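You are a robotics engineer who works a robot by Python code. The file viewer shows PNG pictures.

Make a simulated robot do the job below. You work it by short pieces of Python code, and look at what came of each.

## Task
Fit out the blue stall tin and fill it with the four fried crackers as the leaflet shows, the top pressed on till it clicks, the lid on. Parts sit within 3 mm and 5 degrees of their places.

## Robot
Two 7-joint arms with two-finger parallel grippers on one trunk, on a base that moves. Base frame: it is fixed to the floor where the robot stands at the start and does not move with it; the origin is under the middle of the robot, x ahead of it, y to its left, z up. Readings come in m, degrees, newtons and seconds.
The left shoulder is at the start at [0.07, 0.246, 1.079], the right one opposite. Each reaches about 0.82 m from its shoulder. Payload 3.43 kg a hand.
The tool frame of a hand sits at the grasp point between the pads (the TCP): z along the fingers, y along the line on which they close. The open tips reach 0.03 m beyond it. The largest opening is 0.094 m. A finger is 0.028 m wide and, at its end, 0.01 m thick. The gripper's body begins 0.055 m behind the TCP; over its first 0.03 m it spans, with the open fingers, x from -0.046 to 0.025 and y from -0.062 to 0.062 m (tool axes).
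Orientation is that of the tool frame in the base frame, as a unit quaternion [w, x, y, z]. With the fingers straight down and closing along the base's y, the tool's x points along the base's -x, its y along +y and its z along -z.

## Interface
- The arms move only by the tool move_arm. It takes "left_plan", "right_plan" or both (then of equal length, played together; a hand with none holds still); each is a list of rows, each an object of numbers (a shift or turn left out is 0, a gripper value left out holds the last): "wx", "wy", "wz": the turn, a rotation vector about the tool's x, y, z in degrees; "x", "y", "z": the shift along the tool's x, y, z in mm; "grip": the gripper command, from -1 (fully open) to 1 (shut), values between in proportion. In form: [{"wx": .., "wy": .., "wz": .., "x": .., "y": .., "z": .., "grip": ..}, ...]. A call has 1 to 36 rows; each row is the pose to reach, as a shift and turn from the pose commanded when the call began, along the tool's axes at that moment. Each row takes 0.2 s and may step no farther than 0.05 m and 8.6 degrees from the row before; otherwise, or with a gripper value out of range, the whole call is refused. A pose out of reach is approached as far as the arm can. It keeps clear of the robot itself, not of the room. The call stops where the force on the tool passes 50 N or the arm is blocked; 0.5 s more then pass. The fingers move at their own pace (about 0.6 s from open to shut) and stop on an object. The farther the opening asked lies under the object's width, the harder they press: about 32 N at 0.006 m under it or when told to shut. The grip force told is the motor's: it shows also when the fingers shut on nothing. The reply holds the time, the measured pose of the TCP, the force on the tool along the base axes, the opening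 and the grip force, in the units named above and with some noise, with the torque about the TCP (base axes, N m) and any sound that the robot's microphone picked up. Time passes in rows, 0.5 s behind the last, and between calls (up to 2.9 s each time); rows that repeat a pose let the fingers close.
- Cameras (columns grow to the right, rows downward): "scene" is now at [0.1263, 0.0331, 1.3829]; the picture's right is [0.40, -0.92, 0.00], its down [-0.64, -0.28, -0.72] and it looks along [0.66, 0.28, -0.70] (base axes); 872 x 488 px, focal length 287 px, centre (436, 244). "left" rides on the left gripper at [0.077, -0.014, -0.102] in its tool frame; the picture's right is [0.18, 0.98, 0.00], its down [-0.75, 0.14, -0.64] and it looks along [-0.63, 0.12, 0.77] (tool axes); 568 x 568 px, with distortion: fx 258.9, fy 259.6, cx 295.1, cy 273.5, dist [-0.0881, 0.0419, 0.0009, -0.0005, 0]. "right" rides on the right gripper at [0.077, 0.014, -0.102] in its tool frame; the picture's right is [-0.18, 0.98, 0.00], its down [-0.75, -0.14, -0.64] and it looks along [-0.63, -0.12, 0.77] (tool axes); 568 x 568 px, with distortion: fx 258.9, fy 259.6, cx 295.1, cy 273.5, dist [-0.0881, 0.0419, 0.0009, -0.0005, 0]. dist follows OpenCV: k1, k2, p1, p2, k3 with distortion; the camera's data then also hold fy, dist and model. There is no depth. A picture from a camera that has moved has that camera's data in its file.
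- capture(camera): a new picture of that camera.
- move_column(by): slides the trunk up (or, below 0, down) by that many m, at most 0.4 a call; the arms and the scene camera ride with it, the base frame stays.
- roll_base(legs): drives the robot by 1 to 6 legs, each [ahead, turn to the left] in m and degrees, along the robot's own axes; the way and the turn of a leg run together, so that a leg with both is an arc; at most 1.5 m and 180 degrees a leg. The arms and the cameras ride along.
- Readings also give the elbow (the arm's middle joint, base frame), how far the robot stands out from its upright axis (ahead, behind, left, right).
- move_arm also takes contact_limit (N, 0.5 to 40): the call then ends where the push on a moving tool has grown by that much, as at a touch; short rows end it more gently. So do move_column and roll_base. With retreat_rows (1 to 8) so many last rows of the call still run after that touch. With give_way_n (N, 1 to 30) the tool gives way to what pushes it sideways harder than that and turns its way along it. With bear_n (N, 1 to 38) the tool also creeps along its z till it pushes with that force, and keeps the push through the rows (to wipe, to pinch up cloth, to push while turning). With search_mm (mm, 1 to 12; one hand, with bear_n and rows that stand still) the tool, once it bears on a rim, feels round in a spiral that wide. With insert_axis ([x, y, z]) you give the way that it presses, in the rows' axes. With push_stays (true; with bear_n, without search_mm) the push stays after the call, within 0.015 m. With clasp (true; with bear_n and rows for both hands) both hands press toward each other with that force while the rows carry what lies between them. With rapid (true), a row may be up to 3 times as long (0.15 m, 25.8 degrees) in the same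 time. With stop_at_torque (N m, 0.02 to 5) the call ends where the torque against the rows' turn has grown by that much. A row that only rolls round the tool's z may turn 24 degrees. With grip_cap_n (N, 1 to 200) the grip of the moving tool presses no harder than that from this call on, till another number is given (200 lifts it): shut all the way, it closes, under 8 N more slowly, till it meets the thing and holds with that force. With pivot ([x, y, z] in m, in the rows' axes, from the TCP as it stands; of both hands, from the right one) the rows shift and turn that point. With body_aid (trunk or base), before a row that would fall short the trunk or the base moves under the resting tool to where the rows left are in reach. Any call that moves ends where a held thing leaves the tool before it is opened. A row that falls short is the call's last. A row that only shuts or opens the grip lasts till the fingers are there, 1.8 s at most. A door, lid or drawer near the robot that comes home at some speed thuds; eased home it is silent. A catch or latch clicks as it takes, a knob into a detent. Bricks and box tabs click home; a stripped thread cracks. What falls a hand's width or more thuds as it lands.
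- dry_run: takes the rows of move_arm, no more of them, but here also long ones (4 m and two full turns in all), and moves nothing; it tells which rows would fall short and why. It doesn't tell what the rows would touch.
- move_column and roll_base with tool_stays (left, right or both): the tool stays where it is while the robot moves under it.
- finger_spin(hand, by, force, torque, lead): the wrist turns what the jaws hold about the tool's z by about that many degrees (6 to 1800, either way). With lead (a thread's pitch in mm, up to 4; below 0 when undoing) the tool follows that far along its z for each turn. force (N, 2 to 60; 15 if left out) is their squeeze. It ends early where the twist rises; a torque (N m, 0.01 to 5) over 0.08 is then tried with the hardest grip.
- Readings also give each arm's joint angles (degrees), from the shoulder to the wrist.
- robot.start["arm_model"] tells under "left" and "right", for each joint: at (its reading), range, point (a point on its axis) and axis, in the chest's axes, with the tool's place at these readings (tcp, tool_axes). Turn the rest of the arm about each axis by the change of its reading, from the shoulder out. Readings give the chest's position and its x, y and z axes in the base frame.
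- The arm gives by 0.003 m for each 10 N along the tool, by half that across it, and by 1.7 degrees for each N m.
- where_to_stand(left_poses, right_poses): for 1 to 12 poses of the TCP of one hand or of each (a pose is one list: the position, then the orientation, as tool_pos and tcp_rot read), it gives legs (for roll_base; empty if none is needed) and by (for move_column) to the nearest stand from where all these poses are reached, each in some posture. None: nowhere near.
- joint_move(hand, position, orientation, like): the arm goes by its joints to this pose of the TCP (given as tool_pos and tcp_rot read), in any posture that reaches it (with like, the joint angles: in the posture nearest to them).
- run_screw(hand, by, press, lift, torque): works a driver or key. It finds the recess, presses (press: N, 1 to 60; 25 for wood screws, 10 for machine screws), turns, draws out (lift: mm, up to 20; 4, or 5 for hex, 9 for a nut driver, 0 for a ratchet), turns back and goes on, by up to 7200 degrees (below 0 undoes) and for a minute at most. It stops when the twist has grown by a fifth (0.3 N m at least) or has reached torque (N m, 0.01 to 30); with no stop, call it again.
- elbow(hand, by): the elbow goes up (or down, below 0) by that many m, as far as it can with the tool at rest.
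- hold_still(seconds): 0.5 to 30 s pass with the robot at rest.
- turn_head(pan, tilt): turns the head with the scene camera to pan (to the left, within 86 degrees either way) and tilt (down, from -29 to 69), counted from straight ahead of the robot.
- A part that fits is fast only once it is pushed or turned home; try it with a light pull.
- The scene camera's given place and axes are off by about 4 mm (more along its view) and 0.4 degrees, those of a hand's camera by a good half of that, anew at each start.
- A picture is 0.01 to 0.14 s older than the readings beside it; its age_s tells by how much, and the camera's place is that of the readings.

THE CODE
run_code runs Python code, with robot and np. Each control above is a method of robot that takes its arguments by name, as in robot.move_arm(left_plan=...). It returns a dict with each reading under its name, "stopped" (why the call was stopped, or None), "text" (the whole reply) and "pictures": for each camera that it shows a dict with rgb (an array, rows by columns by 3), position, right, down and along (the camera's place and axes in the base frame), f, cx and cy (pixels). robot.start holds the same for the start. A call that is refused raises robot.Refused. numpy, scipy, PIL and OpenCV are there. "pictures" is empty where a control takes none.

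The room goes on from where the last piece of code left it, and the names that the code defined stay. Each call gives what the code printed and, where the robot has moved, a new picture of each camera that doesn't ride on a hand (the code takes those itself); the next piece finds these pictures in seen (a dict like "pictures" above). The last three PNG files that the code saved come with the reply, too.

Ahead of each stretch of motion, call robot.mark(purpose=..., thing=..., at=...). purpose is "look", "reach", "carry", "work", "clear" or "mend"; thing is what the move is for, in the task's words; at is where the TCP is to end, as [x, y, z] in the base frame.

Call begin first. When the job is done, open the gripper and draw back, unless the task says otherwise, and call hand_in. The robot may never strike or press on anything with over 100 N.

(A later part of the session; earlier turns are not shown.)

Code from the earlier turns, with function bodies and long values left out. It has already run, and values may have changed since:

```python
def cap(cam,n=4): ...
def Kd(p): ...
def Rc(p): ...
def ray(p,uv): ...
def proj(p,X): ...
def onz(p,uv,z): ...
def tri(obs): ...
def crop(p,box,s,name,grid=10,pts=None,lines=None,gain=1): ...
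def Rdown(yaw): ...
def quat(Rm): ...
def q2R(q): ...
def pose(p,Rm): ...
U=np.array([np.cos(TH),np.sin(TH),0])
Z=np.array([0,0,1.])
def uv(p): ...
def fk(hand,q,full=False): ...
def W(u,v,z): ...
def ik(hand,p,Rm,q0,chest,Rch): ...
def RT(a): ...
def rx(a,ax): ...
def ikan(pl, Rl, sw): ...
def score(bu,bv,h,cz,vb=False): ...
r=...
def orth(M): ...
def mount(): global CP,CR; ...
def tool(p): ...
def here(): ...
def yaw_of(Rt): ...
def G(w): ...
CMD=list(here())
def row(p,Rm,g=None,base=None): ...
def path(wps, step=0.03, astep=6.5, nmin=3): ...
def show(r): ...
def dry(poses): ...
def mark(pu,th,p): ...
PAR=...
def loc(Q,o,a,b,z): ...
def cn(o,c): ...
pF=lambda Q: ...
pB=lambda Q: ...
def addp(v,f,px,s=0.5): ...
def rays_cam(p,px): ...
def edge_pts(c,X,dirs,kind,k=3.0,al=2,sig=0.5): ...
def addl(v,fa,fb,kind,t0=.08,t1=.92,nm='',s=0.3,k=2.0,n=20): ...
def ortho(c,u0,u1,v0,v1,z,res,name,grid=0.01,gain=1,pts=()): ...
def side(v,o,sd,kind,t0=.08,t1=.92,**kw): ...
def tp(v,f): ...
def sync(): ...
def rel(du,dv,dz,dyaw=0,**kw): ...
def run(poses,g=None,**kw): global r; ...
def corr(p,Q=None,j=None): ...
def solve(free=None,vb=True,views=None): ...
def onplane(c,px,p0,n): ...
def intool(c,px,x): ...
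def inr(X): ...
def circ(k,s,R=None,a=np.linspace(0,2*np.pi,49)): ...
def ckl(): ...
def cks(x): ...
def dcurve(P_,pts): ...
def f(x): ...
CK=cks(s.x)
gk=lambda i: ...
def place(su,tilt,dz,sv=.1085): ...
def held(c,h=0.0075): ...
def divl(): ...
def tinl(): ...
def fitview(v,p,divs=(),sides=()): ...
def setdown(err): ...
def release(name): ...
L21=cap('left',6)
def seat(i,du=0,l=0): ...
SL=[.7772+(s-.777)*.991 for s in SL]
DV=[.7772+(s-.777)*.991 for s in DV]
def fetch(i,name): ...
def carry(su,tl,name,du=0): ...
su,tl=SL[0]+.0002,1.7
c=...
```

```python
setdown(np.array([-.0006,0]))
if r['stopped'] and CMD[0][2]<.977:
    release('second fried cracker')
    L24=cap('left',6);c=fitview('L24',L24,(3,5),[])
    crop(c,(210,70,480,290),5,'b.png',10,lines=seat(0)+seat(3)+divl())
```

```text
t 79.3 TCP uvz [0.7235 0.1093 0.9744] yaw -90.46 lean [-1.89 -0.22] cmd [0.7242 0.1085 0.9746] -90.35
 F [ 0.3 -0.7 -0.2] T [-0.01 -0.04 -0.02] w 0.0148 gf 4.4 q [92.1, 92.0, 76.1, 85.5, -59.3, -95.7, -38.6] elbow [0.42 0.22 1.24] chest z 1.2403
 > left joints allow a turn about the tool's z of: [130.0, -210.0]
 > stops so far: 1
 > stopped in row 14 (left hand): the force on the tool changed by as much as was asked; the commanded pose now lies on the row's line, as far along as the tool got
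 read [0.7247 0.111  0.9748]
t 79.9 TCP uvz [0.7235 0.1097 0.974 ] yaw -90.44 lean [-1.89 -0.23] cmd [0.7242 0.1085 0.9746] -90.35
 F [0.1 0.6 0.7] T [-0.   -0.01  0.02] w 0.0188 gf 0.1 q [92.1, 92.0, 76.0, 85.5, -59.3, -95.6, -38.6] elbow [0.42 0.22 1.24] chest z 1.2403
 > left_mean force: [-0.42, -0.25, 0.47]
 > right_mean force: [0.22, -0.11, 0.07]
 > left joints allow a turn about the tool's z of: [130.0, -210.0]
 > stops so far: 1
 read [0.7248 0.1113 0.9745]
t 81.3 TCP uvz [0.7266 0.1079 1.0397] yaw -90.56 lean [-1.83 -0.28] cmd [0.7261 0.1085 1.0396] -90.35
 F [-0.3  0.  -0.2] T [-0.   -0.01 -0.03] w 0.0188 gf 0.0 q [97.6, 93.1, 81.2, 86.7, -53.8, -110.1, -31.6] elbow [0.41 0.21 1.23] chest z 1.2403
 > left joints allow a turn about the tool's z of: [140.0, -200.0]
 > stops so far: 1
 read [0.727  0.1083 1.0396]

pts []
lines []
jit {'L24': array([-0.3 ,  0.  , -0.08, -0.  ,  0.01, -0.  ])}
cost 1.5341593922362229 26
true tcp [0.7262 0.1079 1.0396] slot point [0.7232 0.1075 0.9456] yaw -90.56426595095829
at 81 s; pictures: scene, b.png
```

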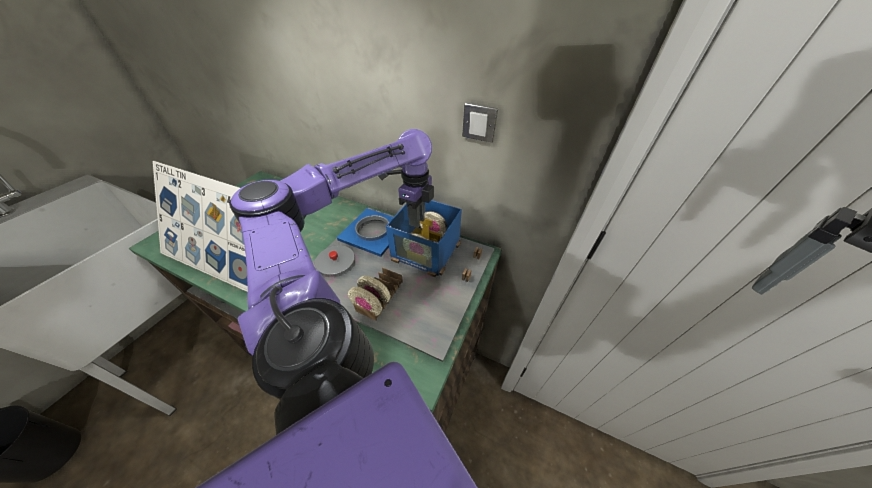

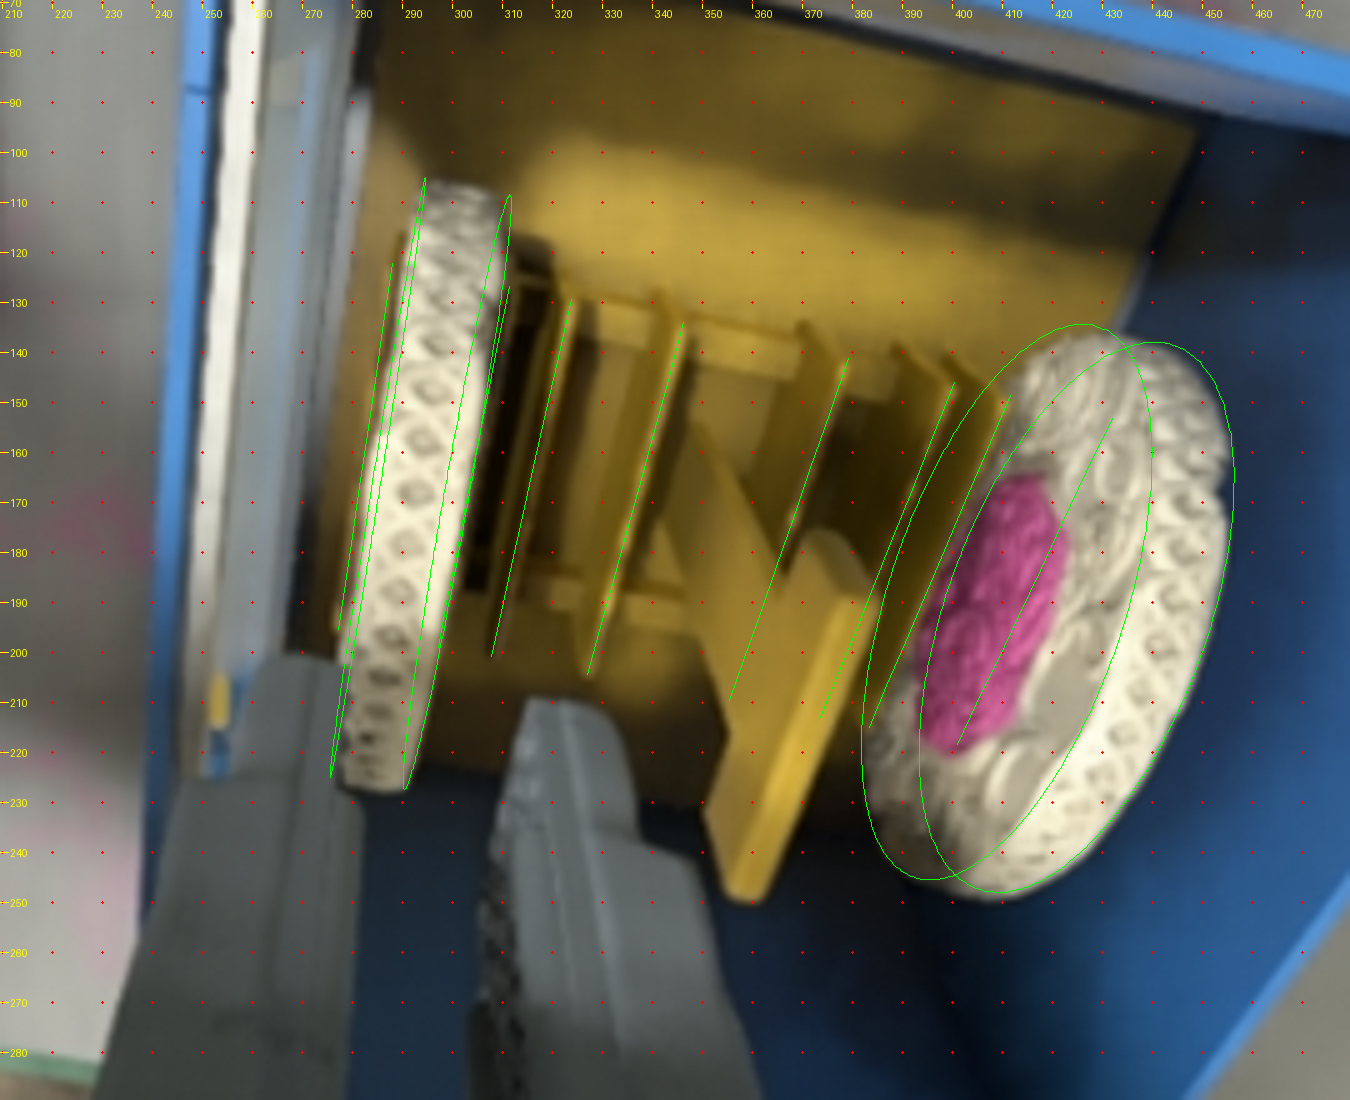

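```python
L25=fetch(1,'third fried cracker')
```

```text
every row is in reach
t 83.8 TCP uvz [0.5329 0.1444 0.9672] yaw -90.45 lean [-0.28  0.05] cmd [0.5324 0.144  0.9661] -90.6
 F [ 0.4  0.4 -0.1] T [ 0.02 -0.04  0.01] w 0.0279 gf 0.0 q [101.2, 133.8, 69.5, 126.2, -71.5, -102.6, -34.5] elbow [0.22 0.25 1.19] chest z 1.2403
 > left joints allow a turn about the tool's z of: [150.0, -210.0]
 > stops so far: 1
 read [0.534  0.1445 0.967 ]
at 84 s; pictures: scene, a.png
```

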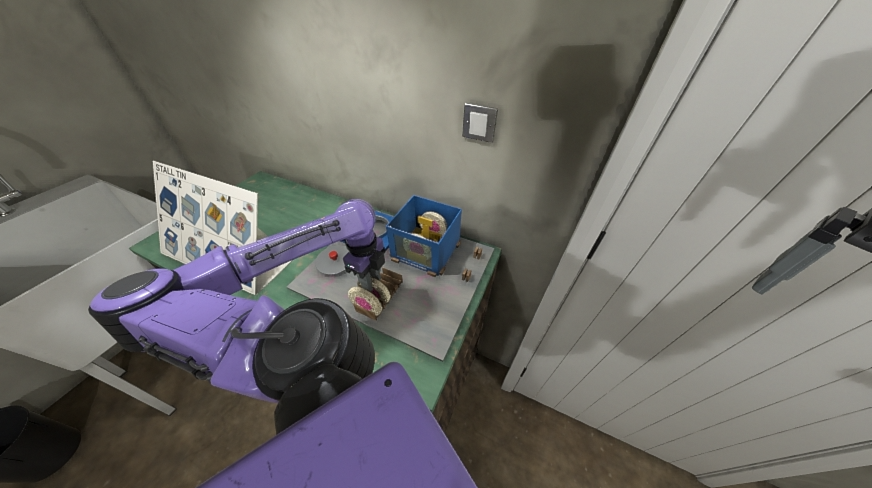

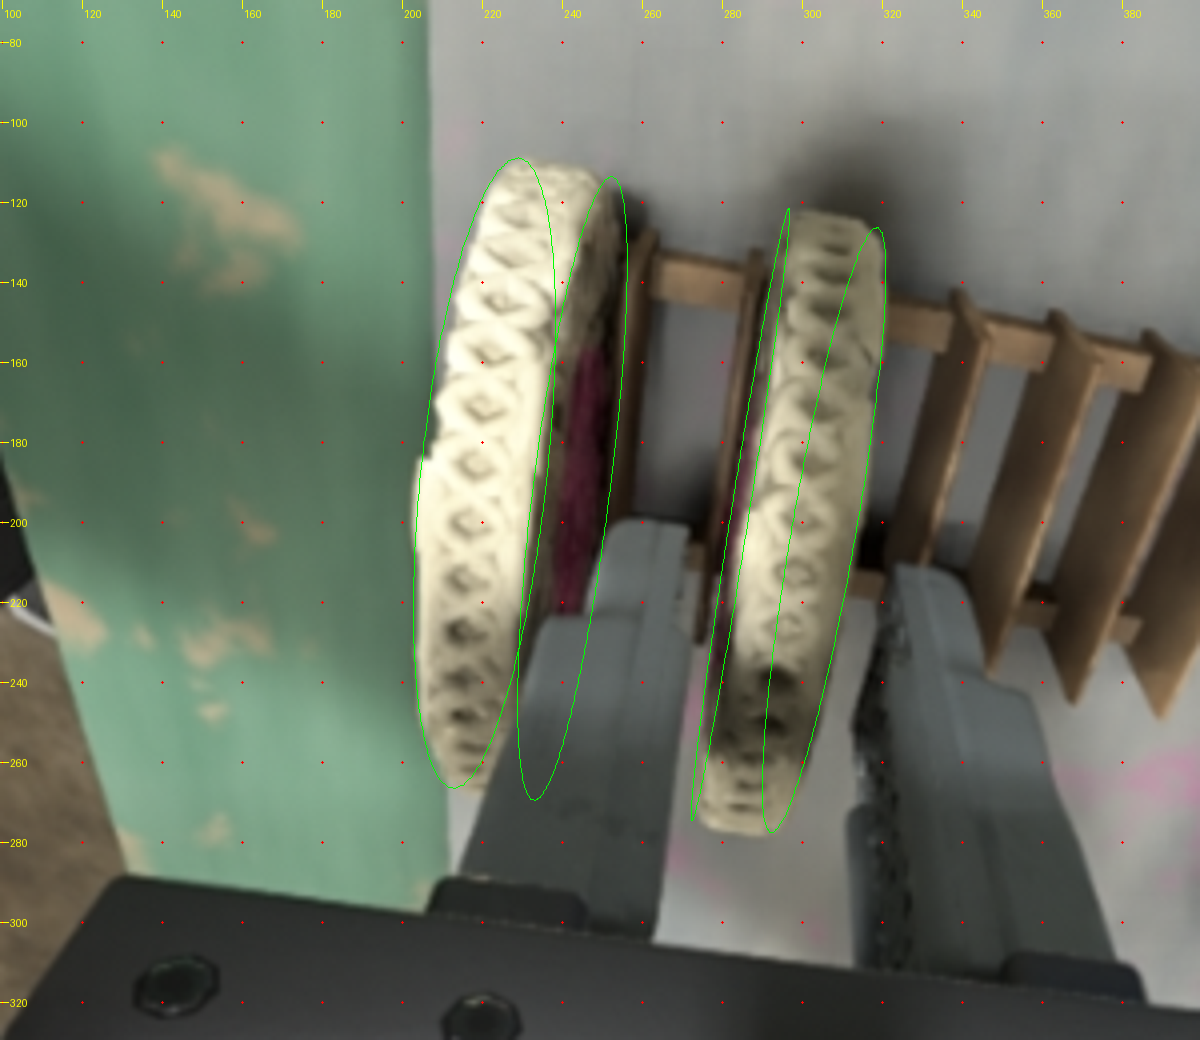

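```python
su,tl=SL[2]+.0002,1.55
if carry(su,tl,'third fried cracker'):
    L26=cap('left',6);c=fitview('L26',L26,(2,3),[('B',.5,.8)])
    crop(c,(180,70,420,320),5,'b.png',10,lines=held(c)+divl()+seat(3))
```

```text
t 85.7 TCP uvz [0.5329 0.1446 0.9671] yaw -90.44 lean [-0.29  0.01] cmd [0.5324 0.144  0.9661] -90.6
 F [ 0.6  0.  -0.3] T [ 0.01 -0.    0.03] w 0.0146 gf 3.9 q [101.1, 133.9, 69.6, 126.2, -71.5, -102.5, -34.6] elbow [0.22 0.25 1.19] chest z 1.2403
 > left_mean force: [0.1, -0.08, 0.16]
 > right_mean force: [0.0, -0.02, 0.03]
 > left joints allow a turn about the tool's z of: [150.0, -210.0]
 > stops so far: 1
 read [0.5339 0.1447 0.9668]
every row is in reach
clear (np.float64(0.024206593860593175), np.float64(0.010284372373812986))
[[0.532 0.144 0.865]
 [0.532 0.144 0.882]
 [0.532 0.144 0.908]
 [0.54  0.143 0.932]
 [0.554 0.141 0.954]
 [0.572 0.139 0.972]
 [0.593 0.136 0.987]
 [0.615 0.133 0.999]
 [0.64  0.13  1.008]
 [0.664 0.127 1.014]
 [0.69  0.123 1.018]
 [0.715 0.12  1.018]
 [0.74  0.116 1.016]
 [0.764 0.112 1.013]
 [0.787 0.109 1.005]
 [0.801 0.109 0.983]
 [0.802 0.109 0.958]
 [0.802 0.109 0.932]
 [0.802 0.109 0.915]
 [0.802 0.109 0.906]]
at 86 s; pictures: scene
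```

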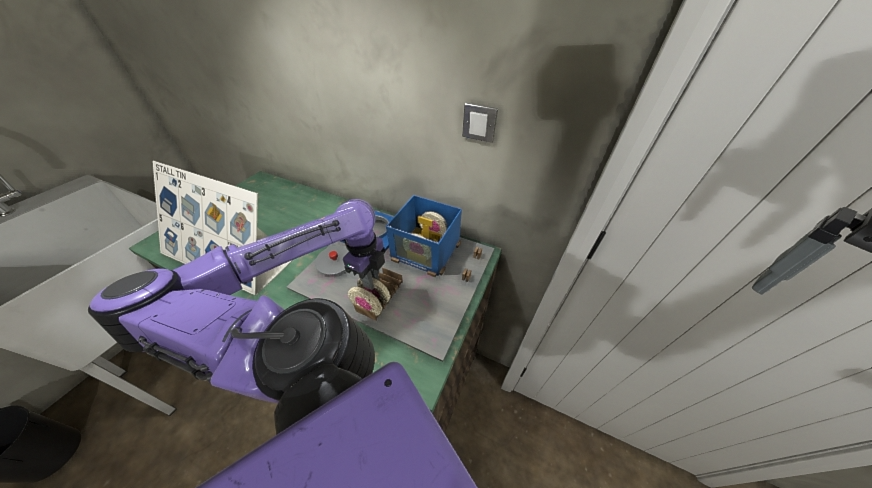

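```python
def carry2(su,tl,name):
    mark('carry',name,place(su,tl,.003)[0])
    g=CMD[0].copy();Rg=CMD[1];pe,Re=place(su,tl,.046);gu=g@U
    w=[(g+Z*.06,Rg),(W(gu+(.66-gu)*.55,.135,1.103),Rg),(W(.69,.12,1.128),RT(-90.4)),(W(pe@U-.01,.11,1.12),Re),(pe+W(0,0,.07),Re),(pe,Re)]
    ps=path(w,step=0.026)
    t=robot.dry_run(left_plan=[row(p,Rm) for p,Rm in ps])['text'];print(t)
    b=np.array([uv(p+Rm[:,2]*.11) for p,Rm in ps]);bb=np.vstack([np.linspace(b[i],b[i+1],10) for i in range(len(b)-1)])
    def cl(u0,u1,z): return np.hypot(np.maximum(0,np.maximum(u0-.0075-bb[:,0],bb[:,0]-u1-.0075)),np.maximum(0,bb[:,2]-z)).min()
    cls=cl(.689,.697,.992),cl(.774,.781,.984);print('clear',cls)
    if t!='every row is in reach' or min(cls)<.011: print(b.round(3));return False
    run(ps);return True
if carry2(su,tl,'third fried cracker'):
    L26=cap('left',6);c=fitview('L26',L26,(1,2,4),[('B',.5,.8)])
    crop(c,(180,70,420,320),5,'b.png',10,lines=held(c)+divl()+seat(3))
```

```text
every row is in reach
clear (np.float64(0.02543574776183366), np.float64(0.012470189862863438))
t 90.4 TCP uvz [0.8053 0.1089 1.0156] yaw -90.6 lean [-1.74 -0.02] cmd [0.8053 0.1085 1.016 ] -90.35
 F [0.2 0.9 0.3] T [0.01 0.01 0.03] w 0.0146 gf 4.1 q [81.6, 75.6, 95.2, 59.4, -56.0, -106.8, -43.2] elbow [0.48 0.16 1.23] chest z 1.2403
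 > left joints allow a turn about the tool's z of: [130.0, -210.0]
 > stops so far: 1
 read [0.8052 0.1091 1.0149]
noisy L26 d2 0.31616220412705953 10
noisy L26 d2 0.330104322412741 10

pts []
lines [('L26', 'd1', array([ 0.1, -0.8])), ('L26', 'd2', array([-1.2,  0.3])), ('L26', 'd4', array([1.1, 1.2])), ('L26', 'tB', array([0.8, 0.6]))]
jit {'L26': array([ 0.1 , -0.01, -0.03,  0.  , -0.01,  0.  ])}
cost 13.300553234505319 30
true tcp [0.8054 0.1089 1.0156] slot point [0.8026 0.1089 0.9216] yaw -90.59869942128218
at 90 s; pictures: scene, b.png
```

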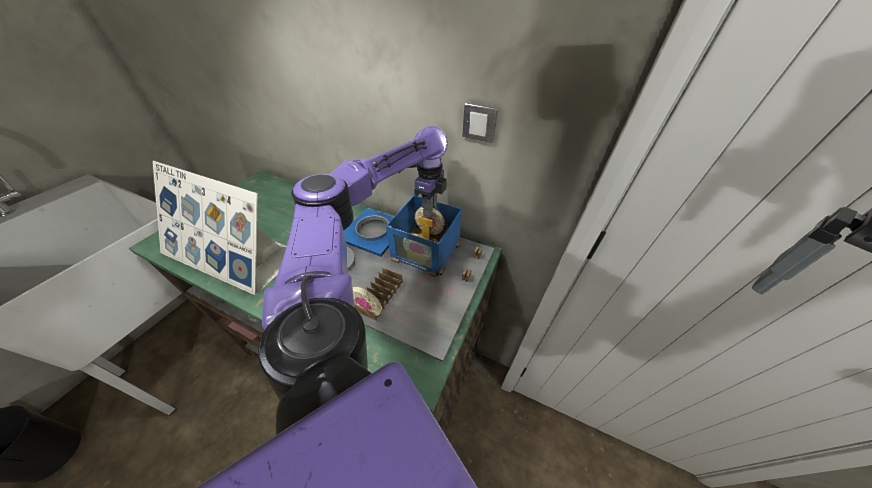

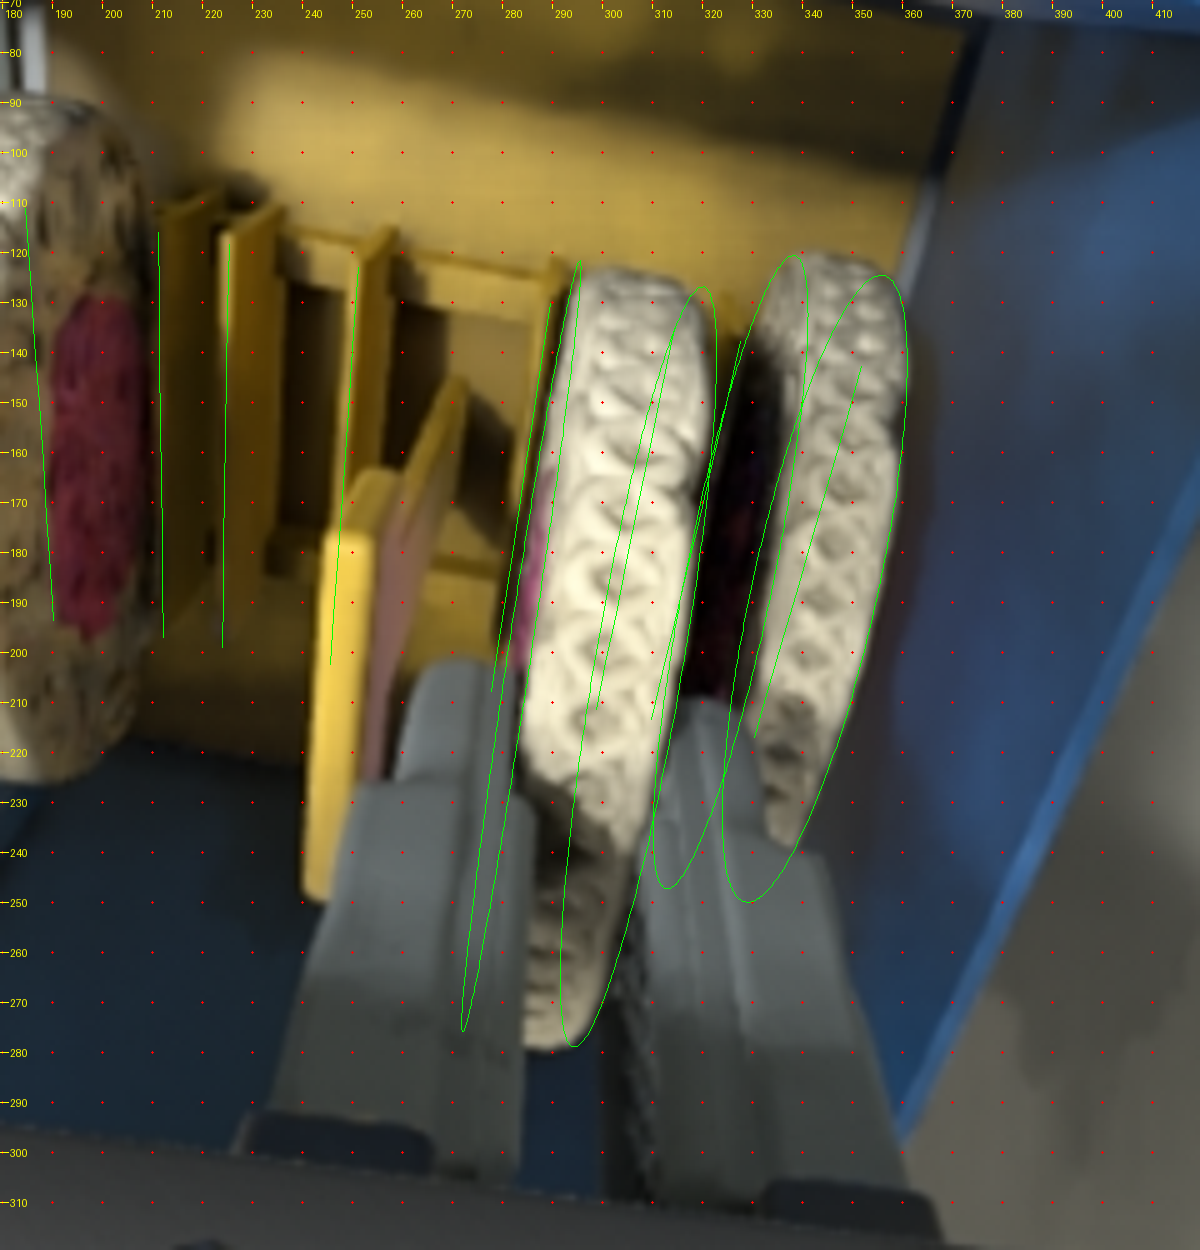

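```python
def release(name):
    up=CMD[0]-CMD[1][:,2]*.065
    mark('clear',name,up)
    run([tuple(CMD)],G(0.018))
    run(path([(up,CMD[1])],step=0.022))
setdown(np.array([0,0]))
if r['stopped'] and CMD[0][2]<.977:
    release('third fried cracker')
    L27=cap('left',6);c=fitview('L27',L27,(),[('B',.5,.8)])
    crop(c,(140,60,400,290),5,'b.png',10,lines=seat(0)+seat(3)+seat(2)+divl())
g=gk(0)+W(0,-.0004,.0005)
dry([(W(.69,.125,1.056),RT(-90.5)),(g+W(.005,0,.055),RT(-90.6)),(g,RT(-90.6)),(g+Z*.06,RT(-90.6)),(W(.585,.135,1.103),RT(-90.6)),(W(.69,.12,1.128),RT(-90.4))])
```

```text
t 93.6 TCP uvz [0.8052 0.1082 0.9733] yaw -90.59 lean [-1.77 -0.07] cmd [0.8053 0.1085 0.9737] -90.35
 F [-0.3  0.1  0.1] T [-0.02 -0.01 -0.02] w 0.0146 gf 3.8 q [74.7, 74.3, 97.0, 57.7, -58.2, -99.8, -47.1] elbow [0.48 0.15 1.22] chest z 1.2382
 > left joints allow a turn about the tool's z of: [120.0, -220.0]
 > stops so far: 1
 > stopped in row 14 (left hand): the force on the tool changed by as much as was asked; the commanded pose now lies on the row's line, as far along as the tool got
 read [0.8053 0.1087 0.9742]
t 94.9 TCP uvz [0.8048 0.1086 0.9738] yaw -90.68 lean [-1.77 -0.04] cmd [0.8053 0.1085 0.9737] -90.35
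 F [ 0.5  0.4 -0.7] T [-0.01  0.02  0.  ] w 0.0169 gf 0.0 q [74.8, 74.1, 96.9, 57.3, -58.1, -100.0, -47.2] elbow [0.48 0.15 1.21] chest z 1.2383
 > left_mean force: [0.16, 0.19, 0.19]
 > right_mean force: [-0.18, -0.26, 0.08]
 > left joints allow a turn about the tool's z of: [120.0, -220.0]
 > stops so far: 1
 read [0.8059 0.1089 0.9743]
t 96.3 TCP uvz [0.806  0.1102 1.0389] yaw -90.67 lean [-1.78 -0.1 ] cmd [0.8071 0.1085 1.0387] -90.35
 F [-0.1 -0.5 -0.1] T [ 0.01 -0.05 -0.03] w 0.0169 gf 0.1 q [83.4, 75.4, 97.2, 58.8, -55.0, -111.8, -41.1] elbow [0.48 0.15 1.23] chest z 1.2383
 > left joints allow a turn about the tool's z of: [130.0, -210.0]
 > stops so far: 1
 read [0.807  0.1093 1.0382]

pts []
lines []
jit {'L27': array([-0.06,  0.  , -0.03, -0.  ,  0.  ,  0.  ])}
cost 1.5076903752471402 24
true tcp [0.8059 0.1102 1.0389] slot point [0.803  0.1101 0.9449] yaw -90.67079902842458
every row is in reach
at 96 s; pictures: scene, b.png
```

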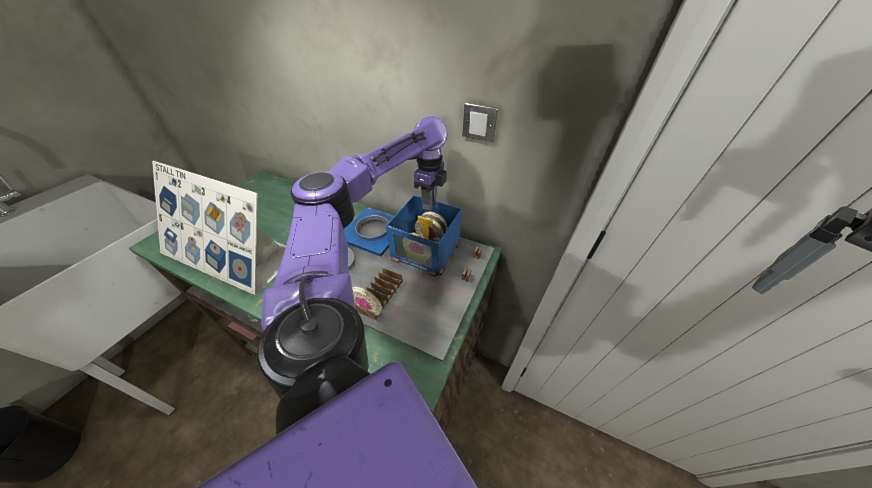

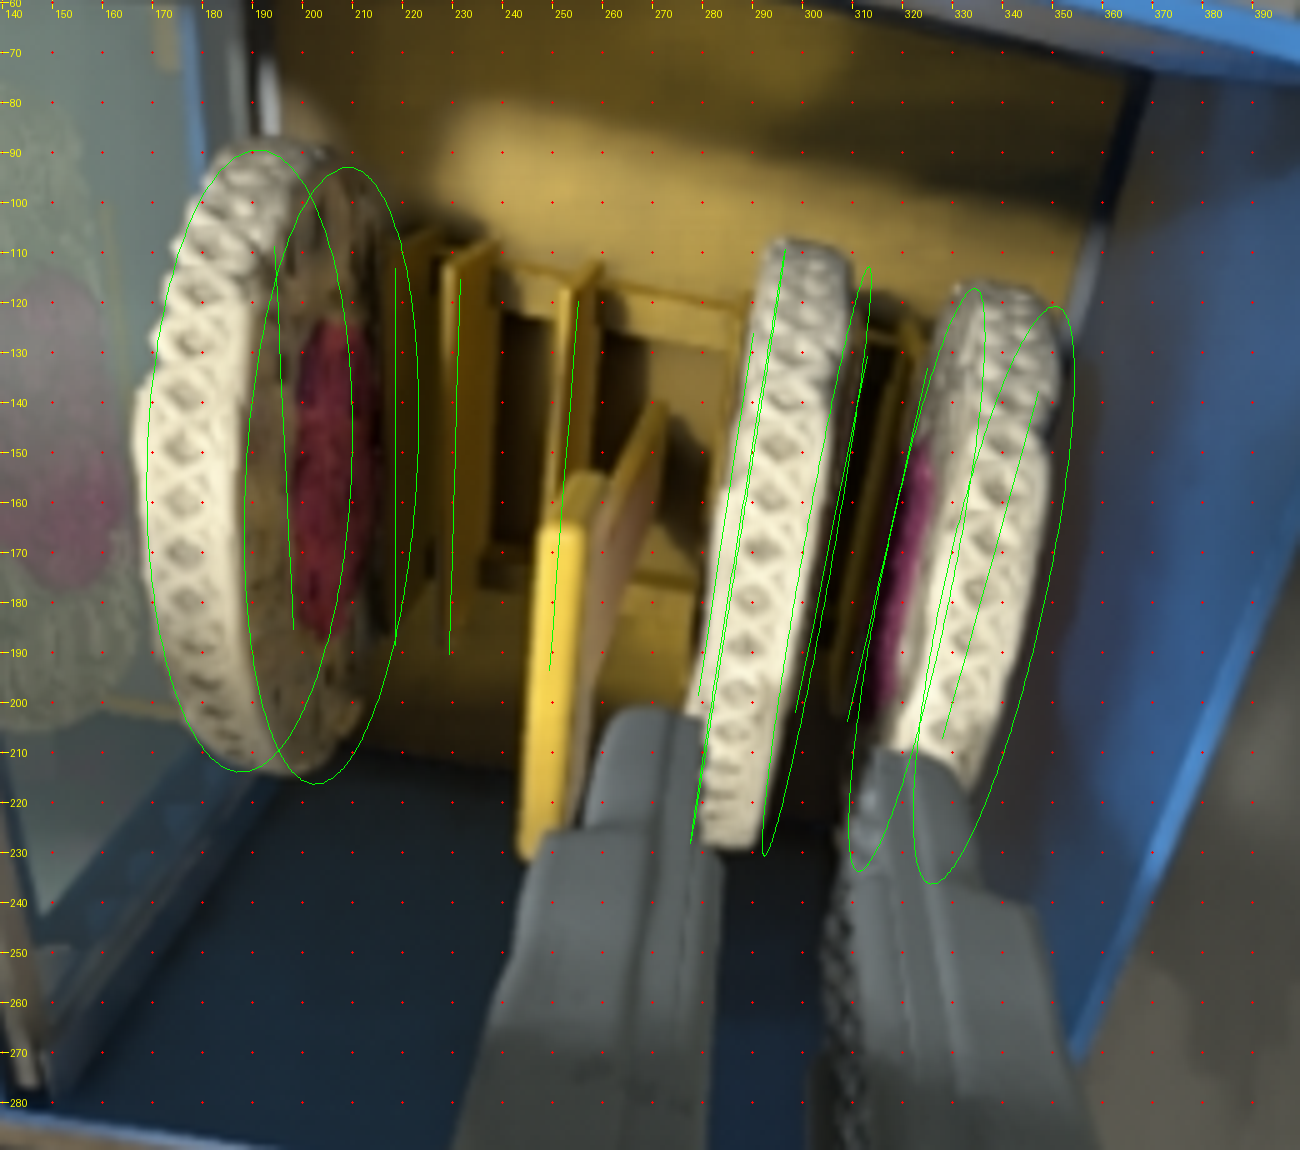

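```python
L28=fetch(0,'fourth fried cracker')
```

```text
every row is in reach
t 99.6 TCP uvz [0.4912 0.1439 0.9685] yaw -90.55 lean [-0.28 -0.07] cmd [0.4925 0.144  0.9661] -90.6
 F [ 0.6 -0.2  0.4] T [ 0.01 -0.01  0.01] w 0.0281 gf 0.0 q [86.4, 139.4, 75.6, 133.3, -72.5, -91.0, -39.1] elbow [0.19 0.25 1.25] chest z 1.2386
 > left joints allow a turn about the tool's z of: [140.0, -220.0]
 > stops so far: 1
 read [0.492  0.1433 0.9691]
at 100 s; pictures: scene, a.png
```

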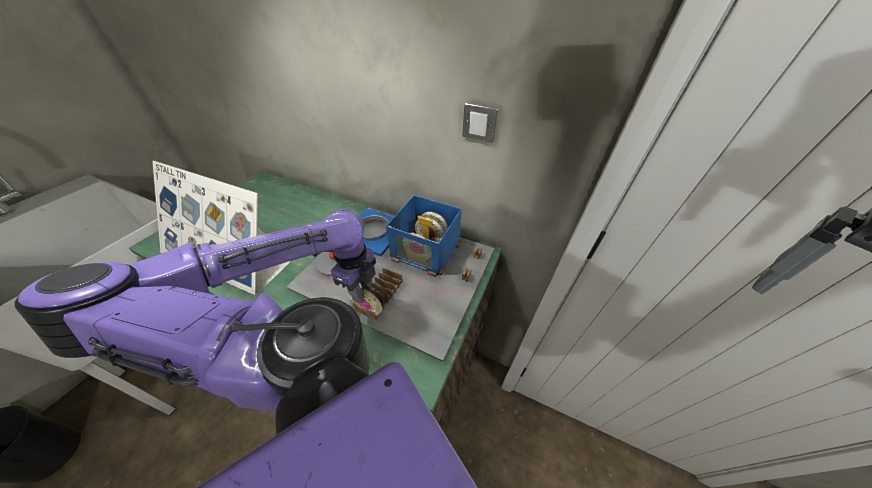

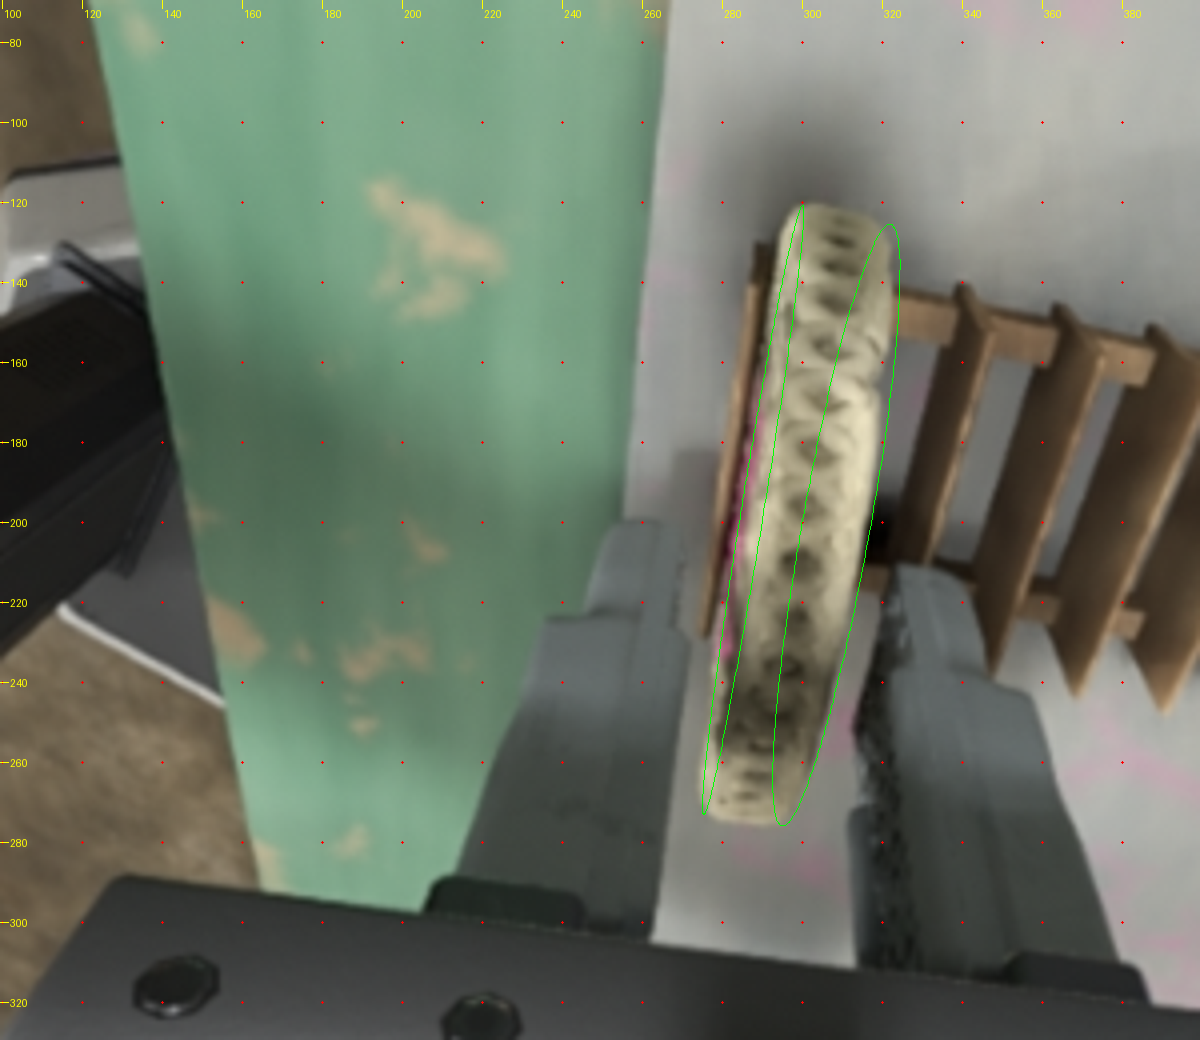

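```python
run([tuple(CMD)],1,grip_cap_n=4)
su,tl=SL[1]-.0001,-1.9
if .013<r['left_gripper_width']<.017 and carry2(su,tl,'fourth fried cracker'):
    L29=cap('left',6);c=fitview('L29',L29,(),[])
    hl=[[W(.7772+s*.003,.132,.9837),W(.7772+s*.003,.085,.9837)] for s in(-1,1)]
    crop(c,(180,70,440,320),5,'b.png',10,lines=held(c)+divl()+seat(3)+seat(2)+seat(0)+hl+tinl())
```

```text
t 101.4 TCP uvz [0.4916 0.1446 0.9677] yaw -90.69 lean [-0.41 -0.08] cmd [0.4925 0.144  0.9661] -90.6
 F [-0.2 -0.2  0.9] T [ 0.01 -0.01  0.02] w 0.0148 gf 3.9 q [86.5, 139.3, 75.5, 133.1, -72.5, -90.9, -39.2] elbow [0.19 0.25 1.25] chest z 1.2386
 > left_mean force: [0.09, 0.09, 0.18]
 > right_mean force: [0.02, 0.07, -0.13]
 > left joints allow a turn about the tool's z of: [140.0, -220.0]
 > stops so far: 1
 read [0.4931 0.1443 0.9686]
every row is in reach
clear (np.float64(0.024995357060892894), np.float64(0.014140017145783723))
t 106.0 TCP uvz [0.7486 0.1087 1.0159] yaw -90.49 lean [ 1.66 -0.19] cmd [0.7487 0.1085 1.0159] -90.35
 F [ 0.   0.1 -0.5] T [-0.02  0.01 -0.01] w 0.0148 gf 3.9 q [66.5, 90.9, 108.2, 83.4, -58.8, -100.0, -37.3] elbow [0.43 0.21 1.24] chest z 1.238
 > left joints allow a turn about the tool's z of: [130.0, -210.0]
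 > stops so far: 1
 read [0.7477 0.1094 1.0164]

pts []
lines []
jit {'L29': array([0., 0., 0., 0., 0., 0.])}
cost 1.3131378842809829 22
true tcp [0.7486 0.1087 1.0159] slot point [0.7513 0.1084 0.9219] yaw -90.48637022928949
at 106 s; pictures: scene, b.png
```

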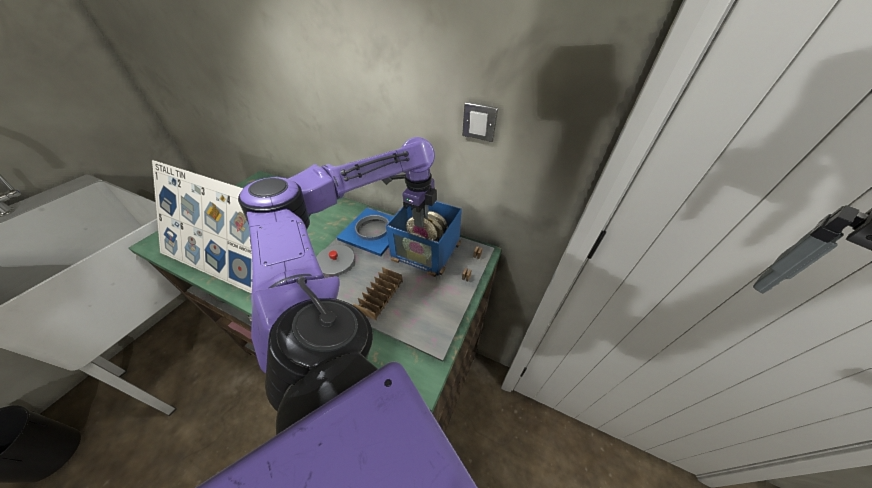

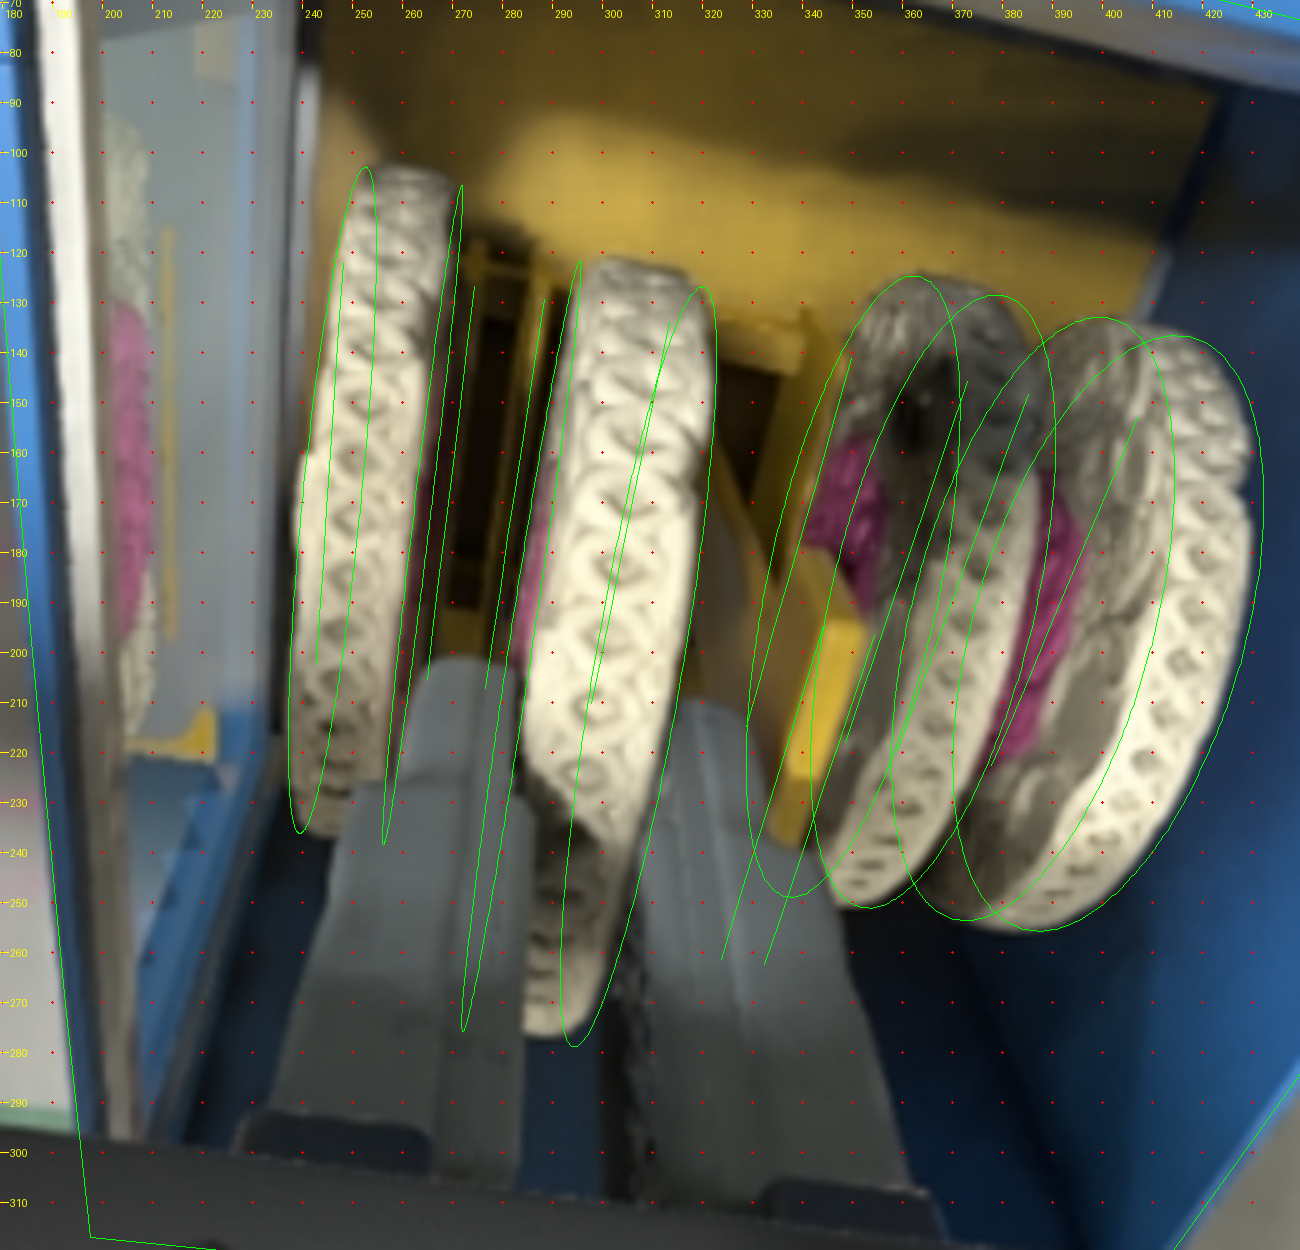

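```python
setdown(np.array([0,0]))
if r['stopped'] and CMD[0][2]<.978:
    release('fourth fried cracker')
    L30=cap('left',6);c=fitview('L30',L30,(),[('B',.2,.8),('L',.2,.8)])
    crop(c,(160,20,520,330),4,'b.png',10,lines=seat(0)+seat(3)+seat(2)+seat(1)+tinl()+[[cn('q',k)(PAR) for k in('FR','FL','BL','BR','FR')]])
    crop(c,(160,20,520,330),4,'a.png',0,gain=1.4)
```

```text
t 109.1 TCP uvz [0.7493 0.1082 0.9746] yaw -90.41 lean [ 1.69 -0.24] cmd [0.7487 0.1085 0.9746] -90.35
 F [ 1.1 -0.2  0.2] T [-0.02  0.03  0.02] w 0.0148 gf 3.6 q [64.4, 89.4, 104.1, 81.8, -61.7, -91.9, -41.1] elbow [0.43 0.2  1.23] chest z 1.238
 > left joints allow a turn about the tool's z of: [130.0, -210.0]
 > stops so far: 1
 > stopped in row 13 (left hand): the force on the tool changed by as much as was asked; the commanded pose now lies on the row's line, as far along as the tool got
 read [0.75   0.1081 0.9747]
t 110.1 TCP uvz [0.749  0.1083 0.9749] yaw -90.39 lean [ 1.73 -0.23] cmd [0.7487 0.1085 0.9746] -90.35
 F [-0.3 -0.1 -0.2] T [-0.02  0.   -0.04] w 0.0172 gf 0.0 q [64.5, 89.6, 104.0, 82.0, -61.7, -91.9, -41.0] elbow [0.43 0.2  1.23] chest z 1.238
 > left_mean force: [0.08, 0.06, 0.16]
 > right_mean force: [0.05, 0.03, 0.27]
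 > left joints allow a turn about the tool's z of: [130.0, -210.0]
 > stops so far: 1
 read [0.7496 0.1082 0.975 ]
t 111.5 TCP uvz [0.7475 0.1084 1.0404] yaw -90.53 lean [ 1.67 -0.23] cmd [0.7466 0.1085 1.0396] -90.35
 F [-0.  -0.1  0.2] T [-0.06 -0.02 -0.01] w 0.0172 gf 0.3 q [70.7, 91.4, 107.7, 84.1, -56.7, -105.0, -34.8] elbow [0.42 0.21 1.24] chest z 1.238
 > left joints allow a turn about the tool's z of: [130.0, -200.0]
 > stops so far: 1
 read [0.7484 0.108  1.0405]

pts []
lines []
jit {'L30': array([-0.12,  0.27, -0.08,  0.01,  0.  ,  0.  ])}
cost 1.4327932140691084 26
true tcp [0.7474 0.1086 1.0403] slot point [0.7501 0.1083 0.9464] yaw -90.52388701100199
at 112 s; pictures: scene, b.png, a.png
```

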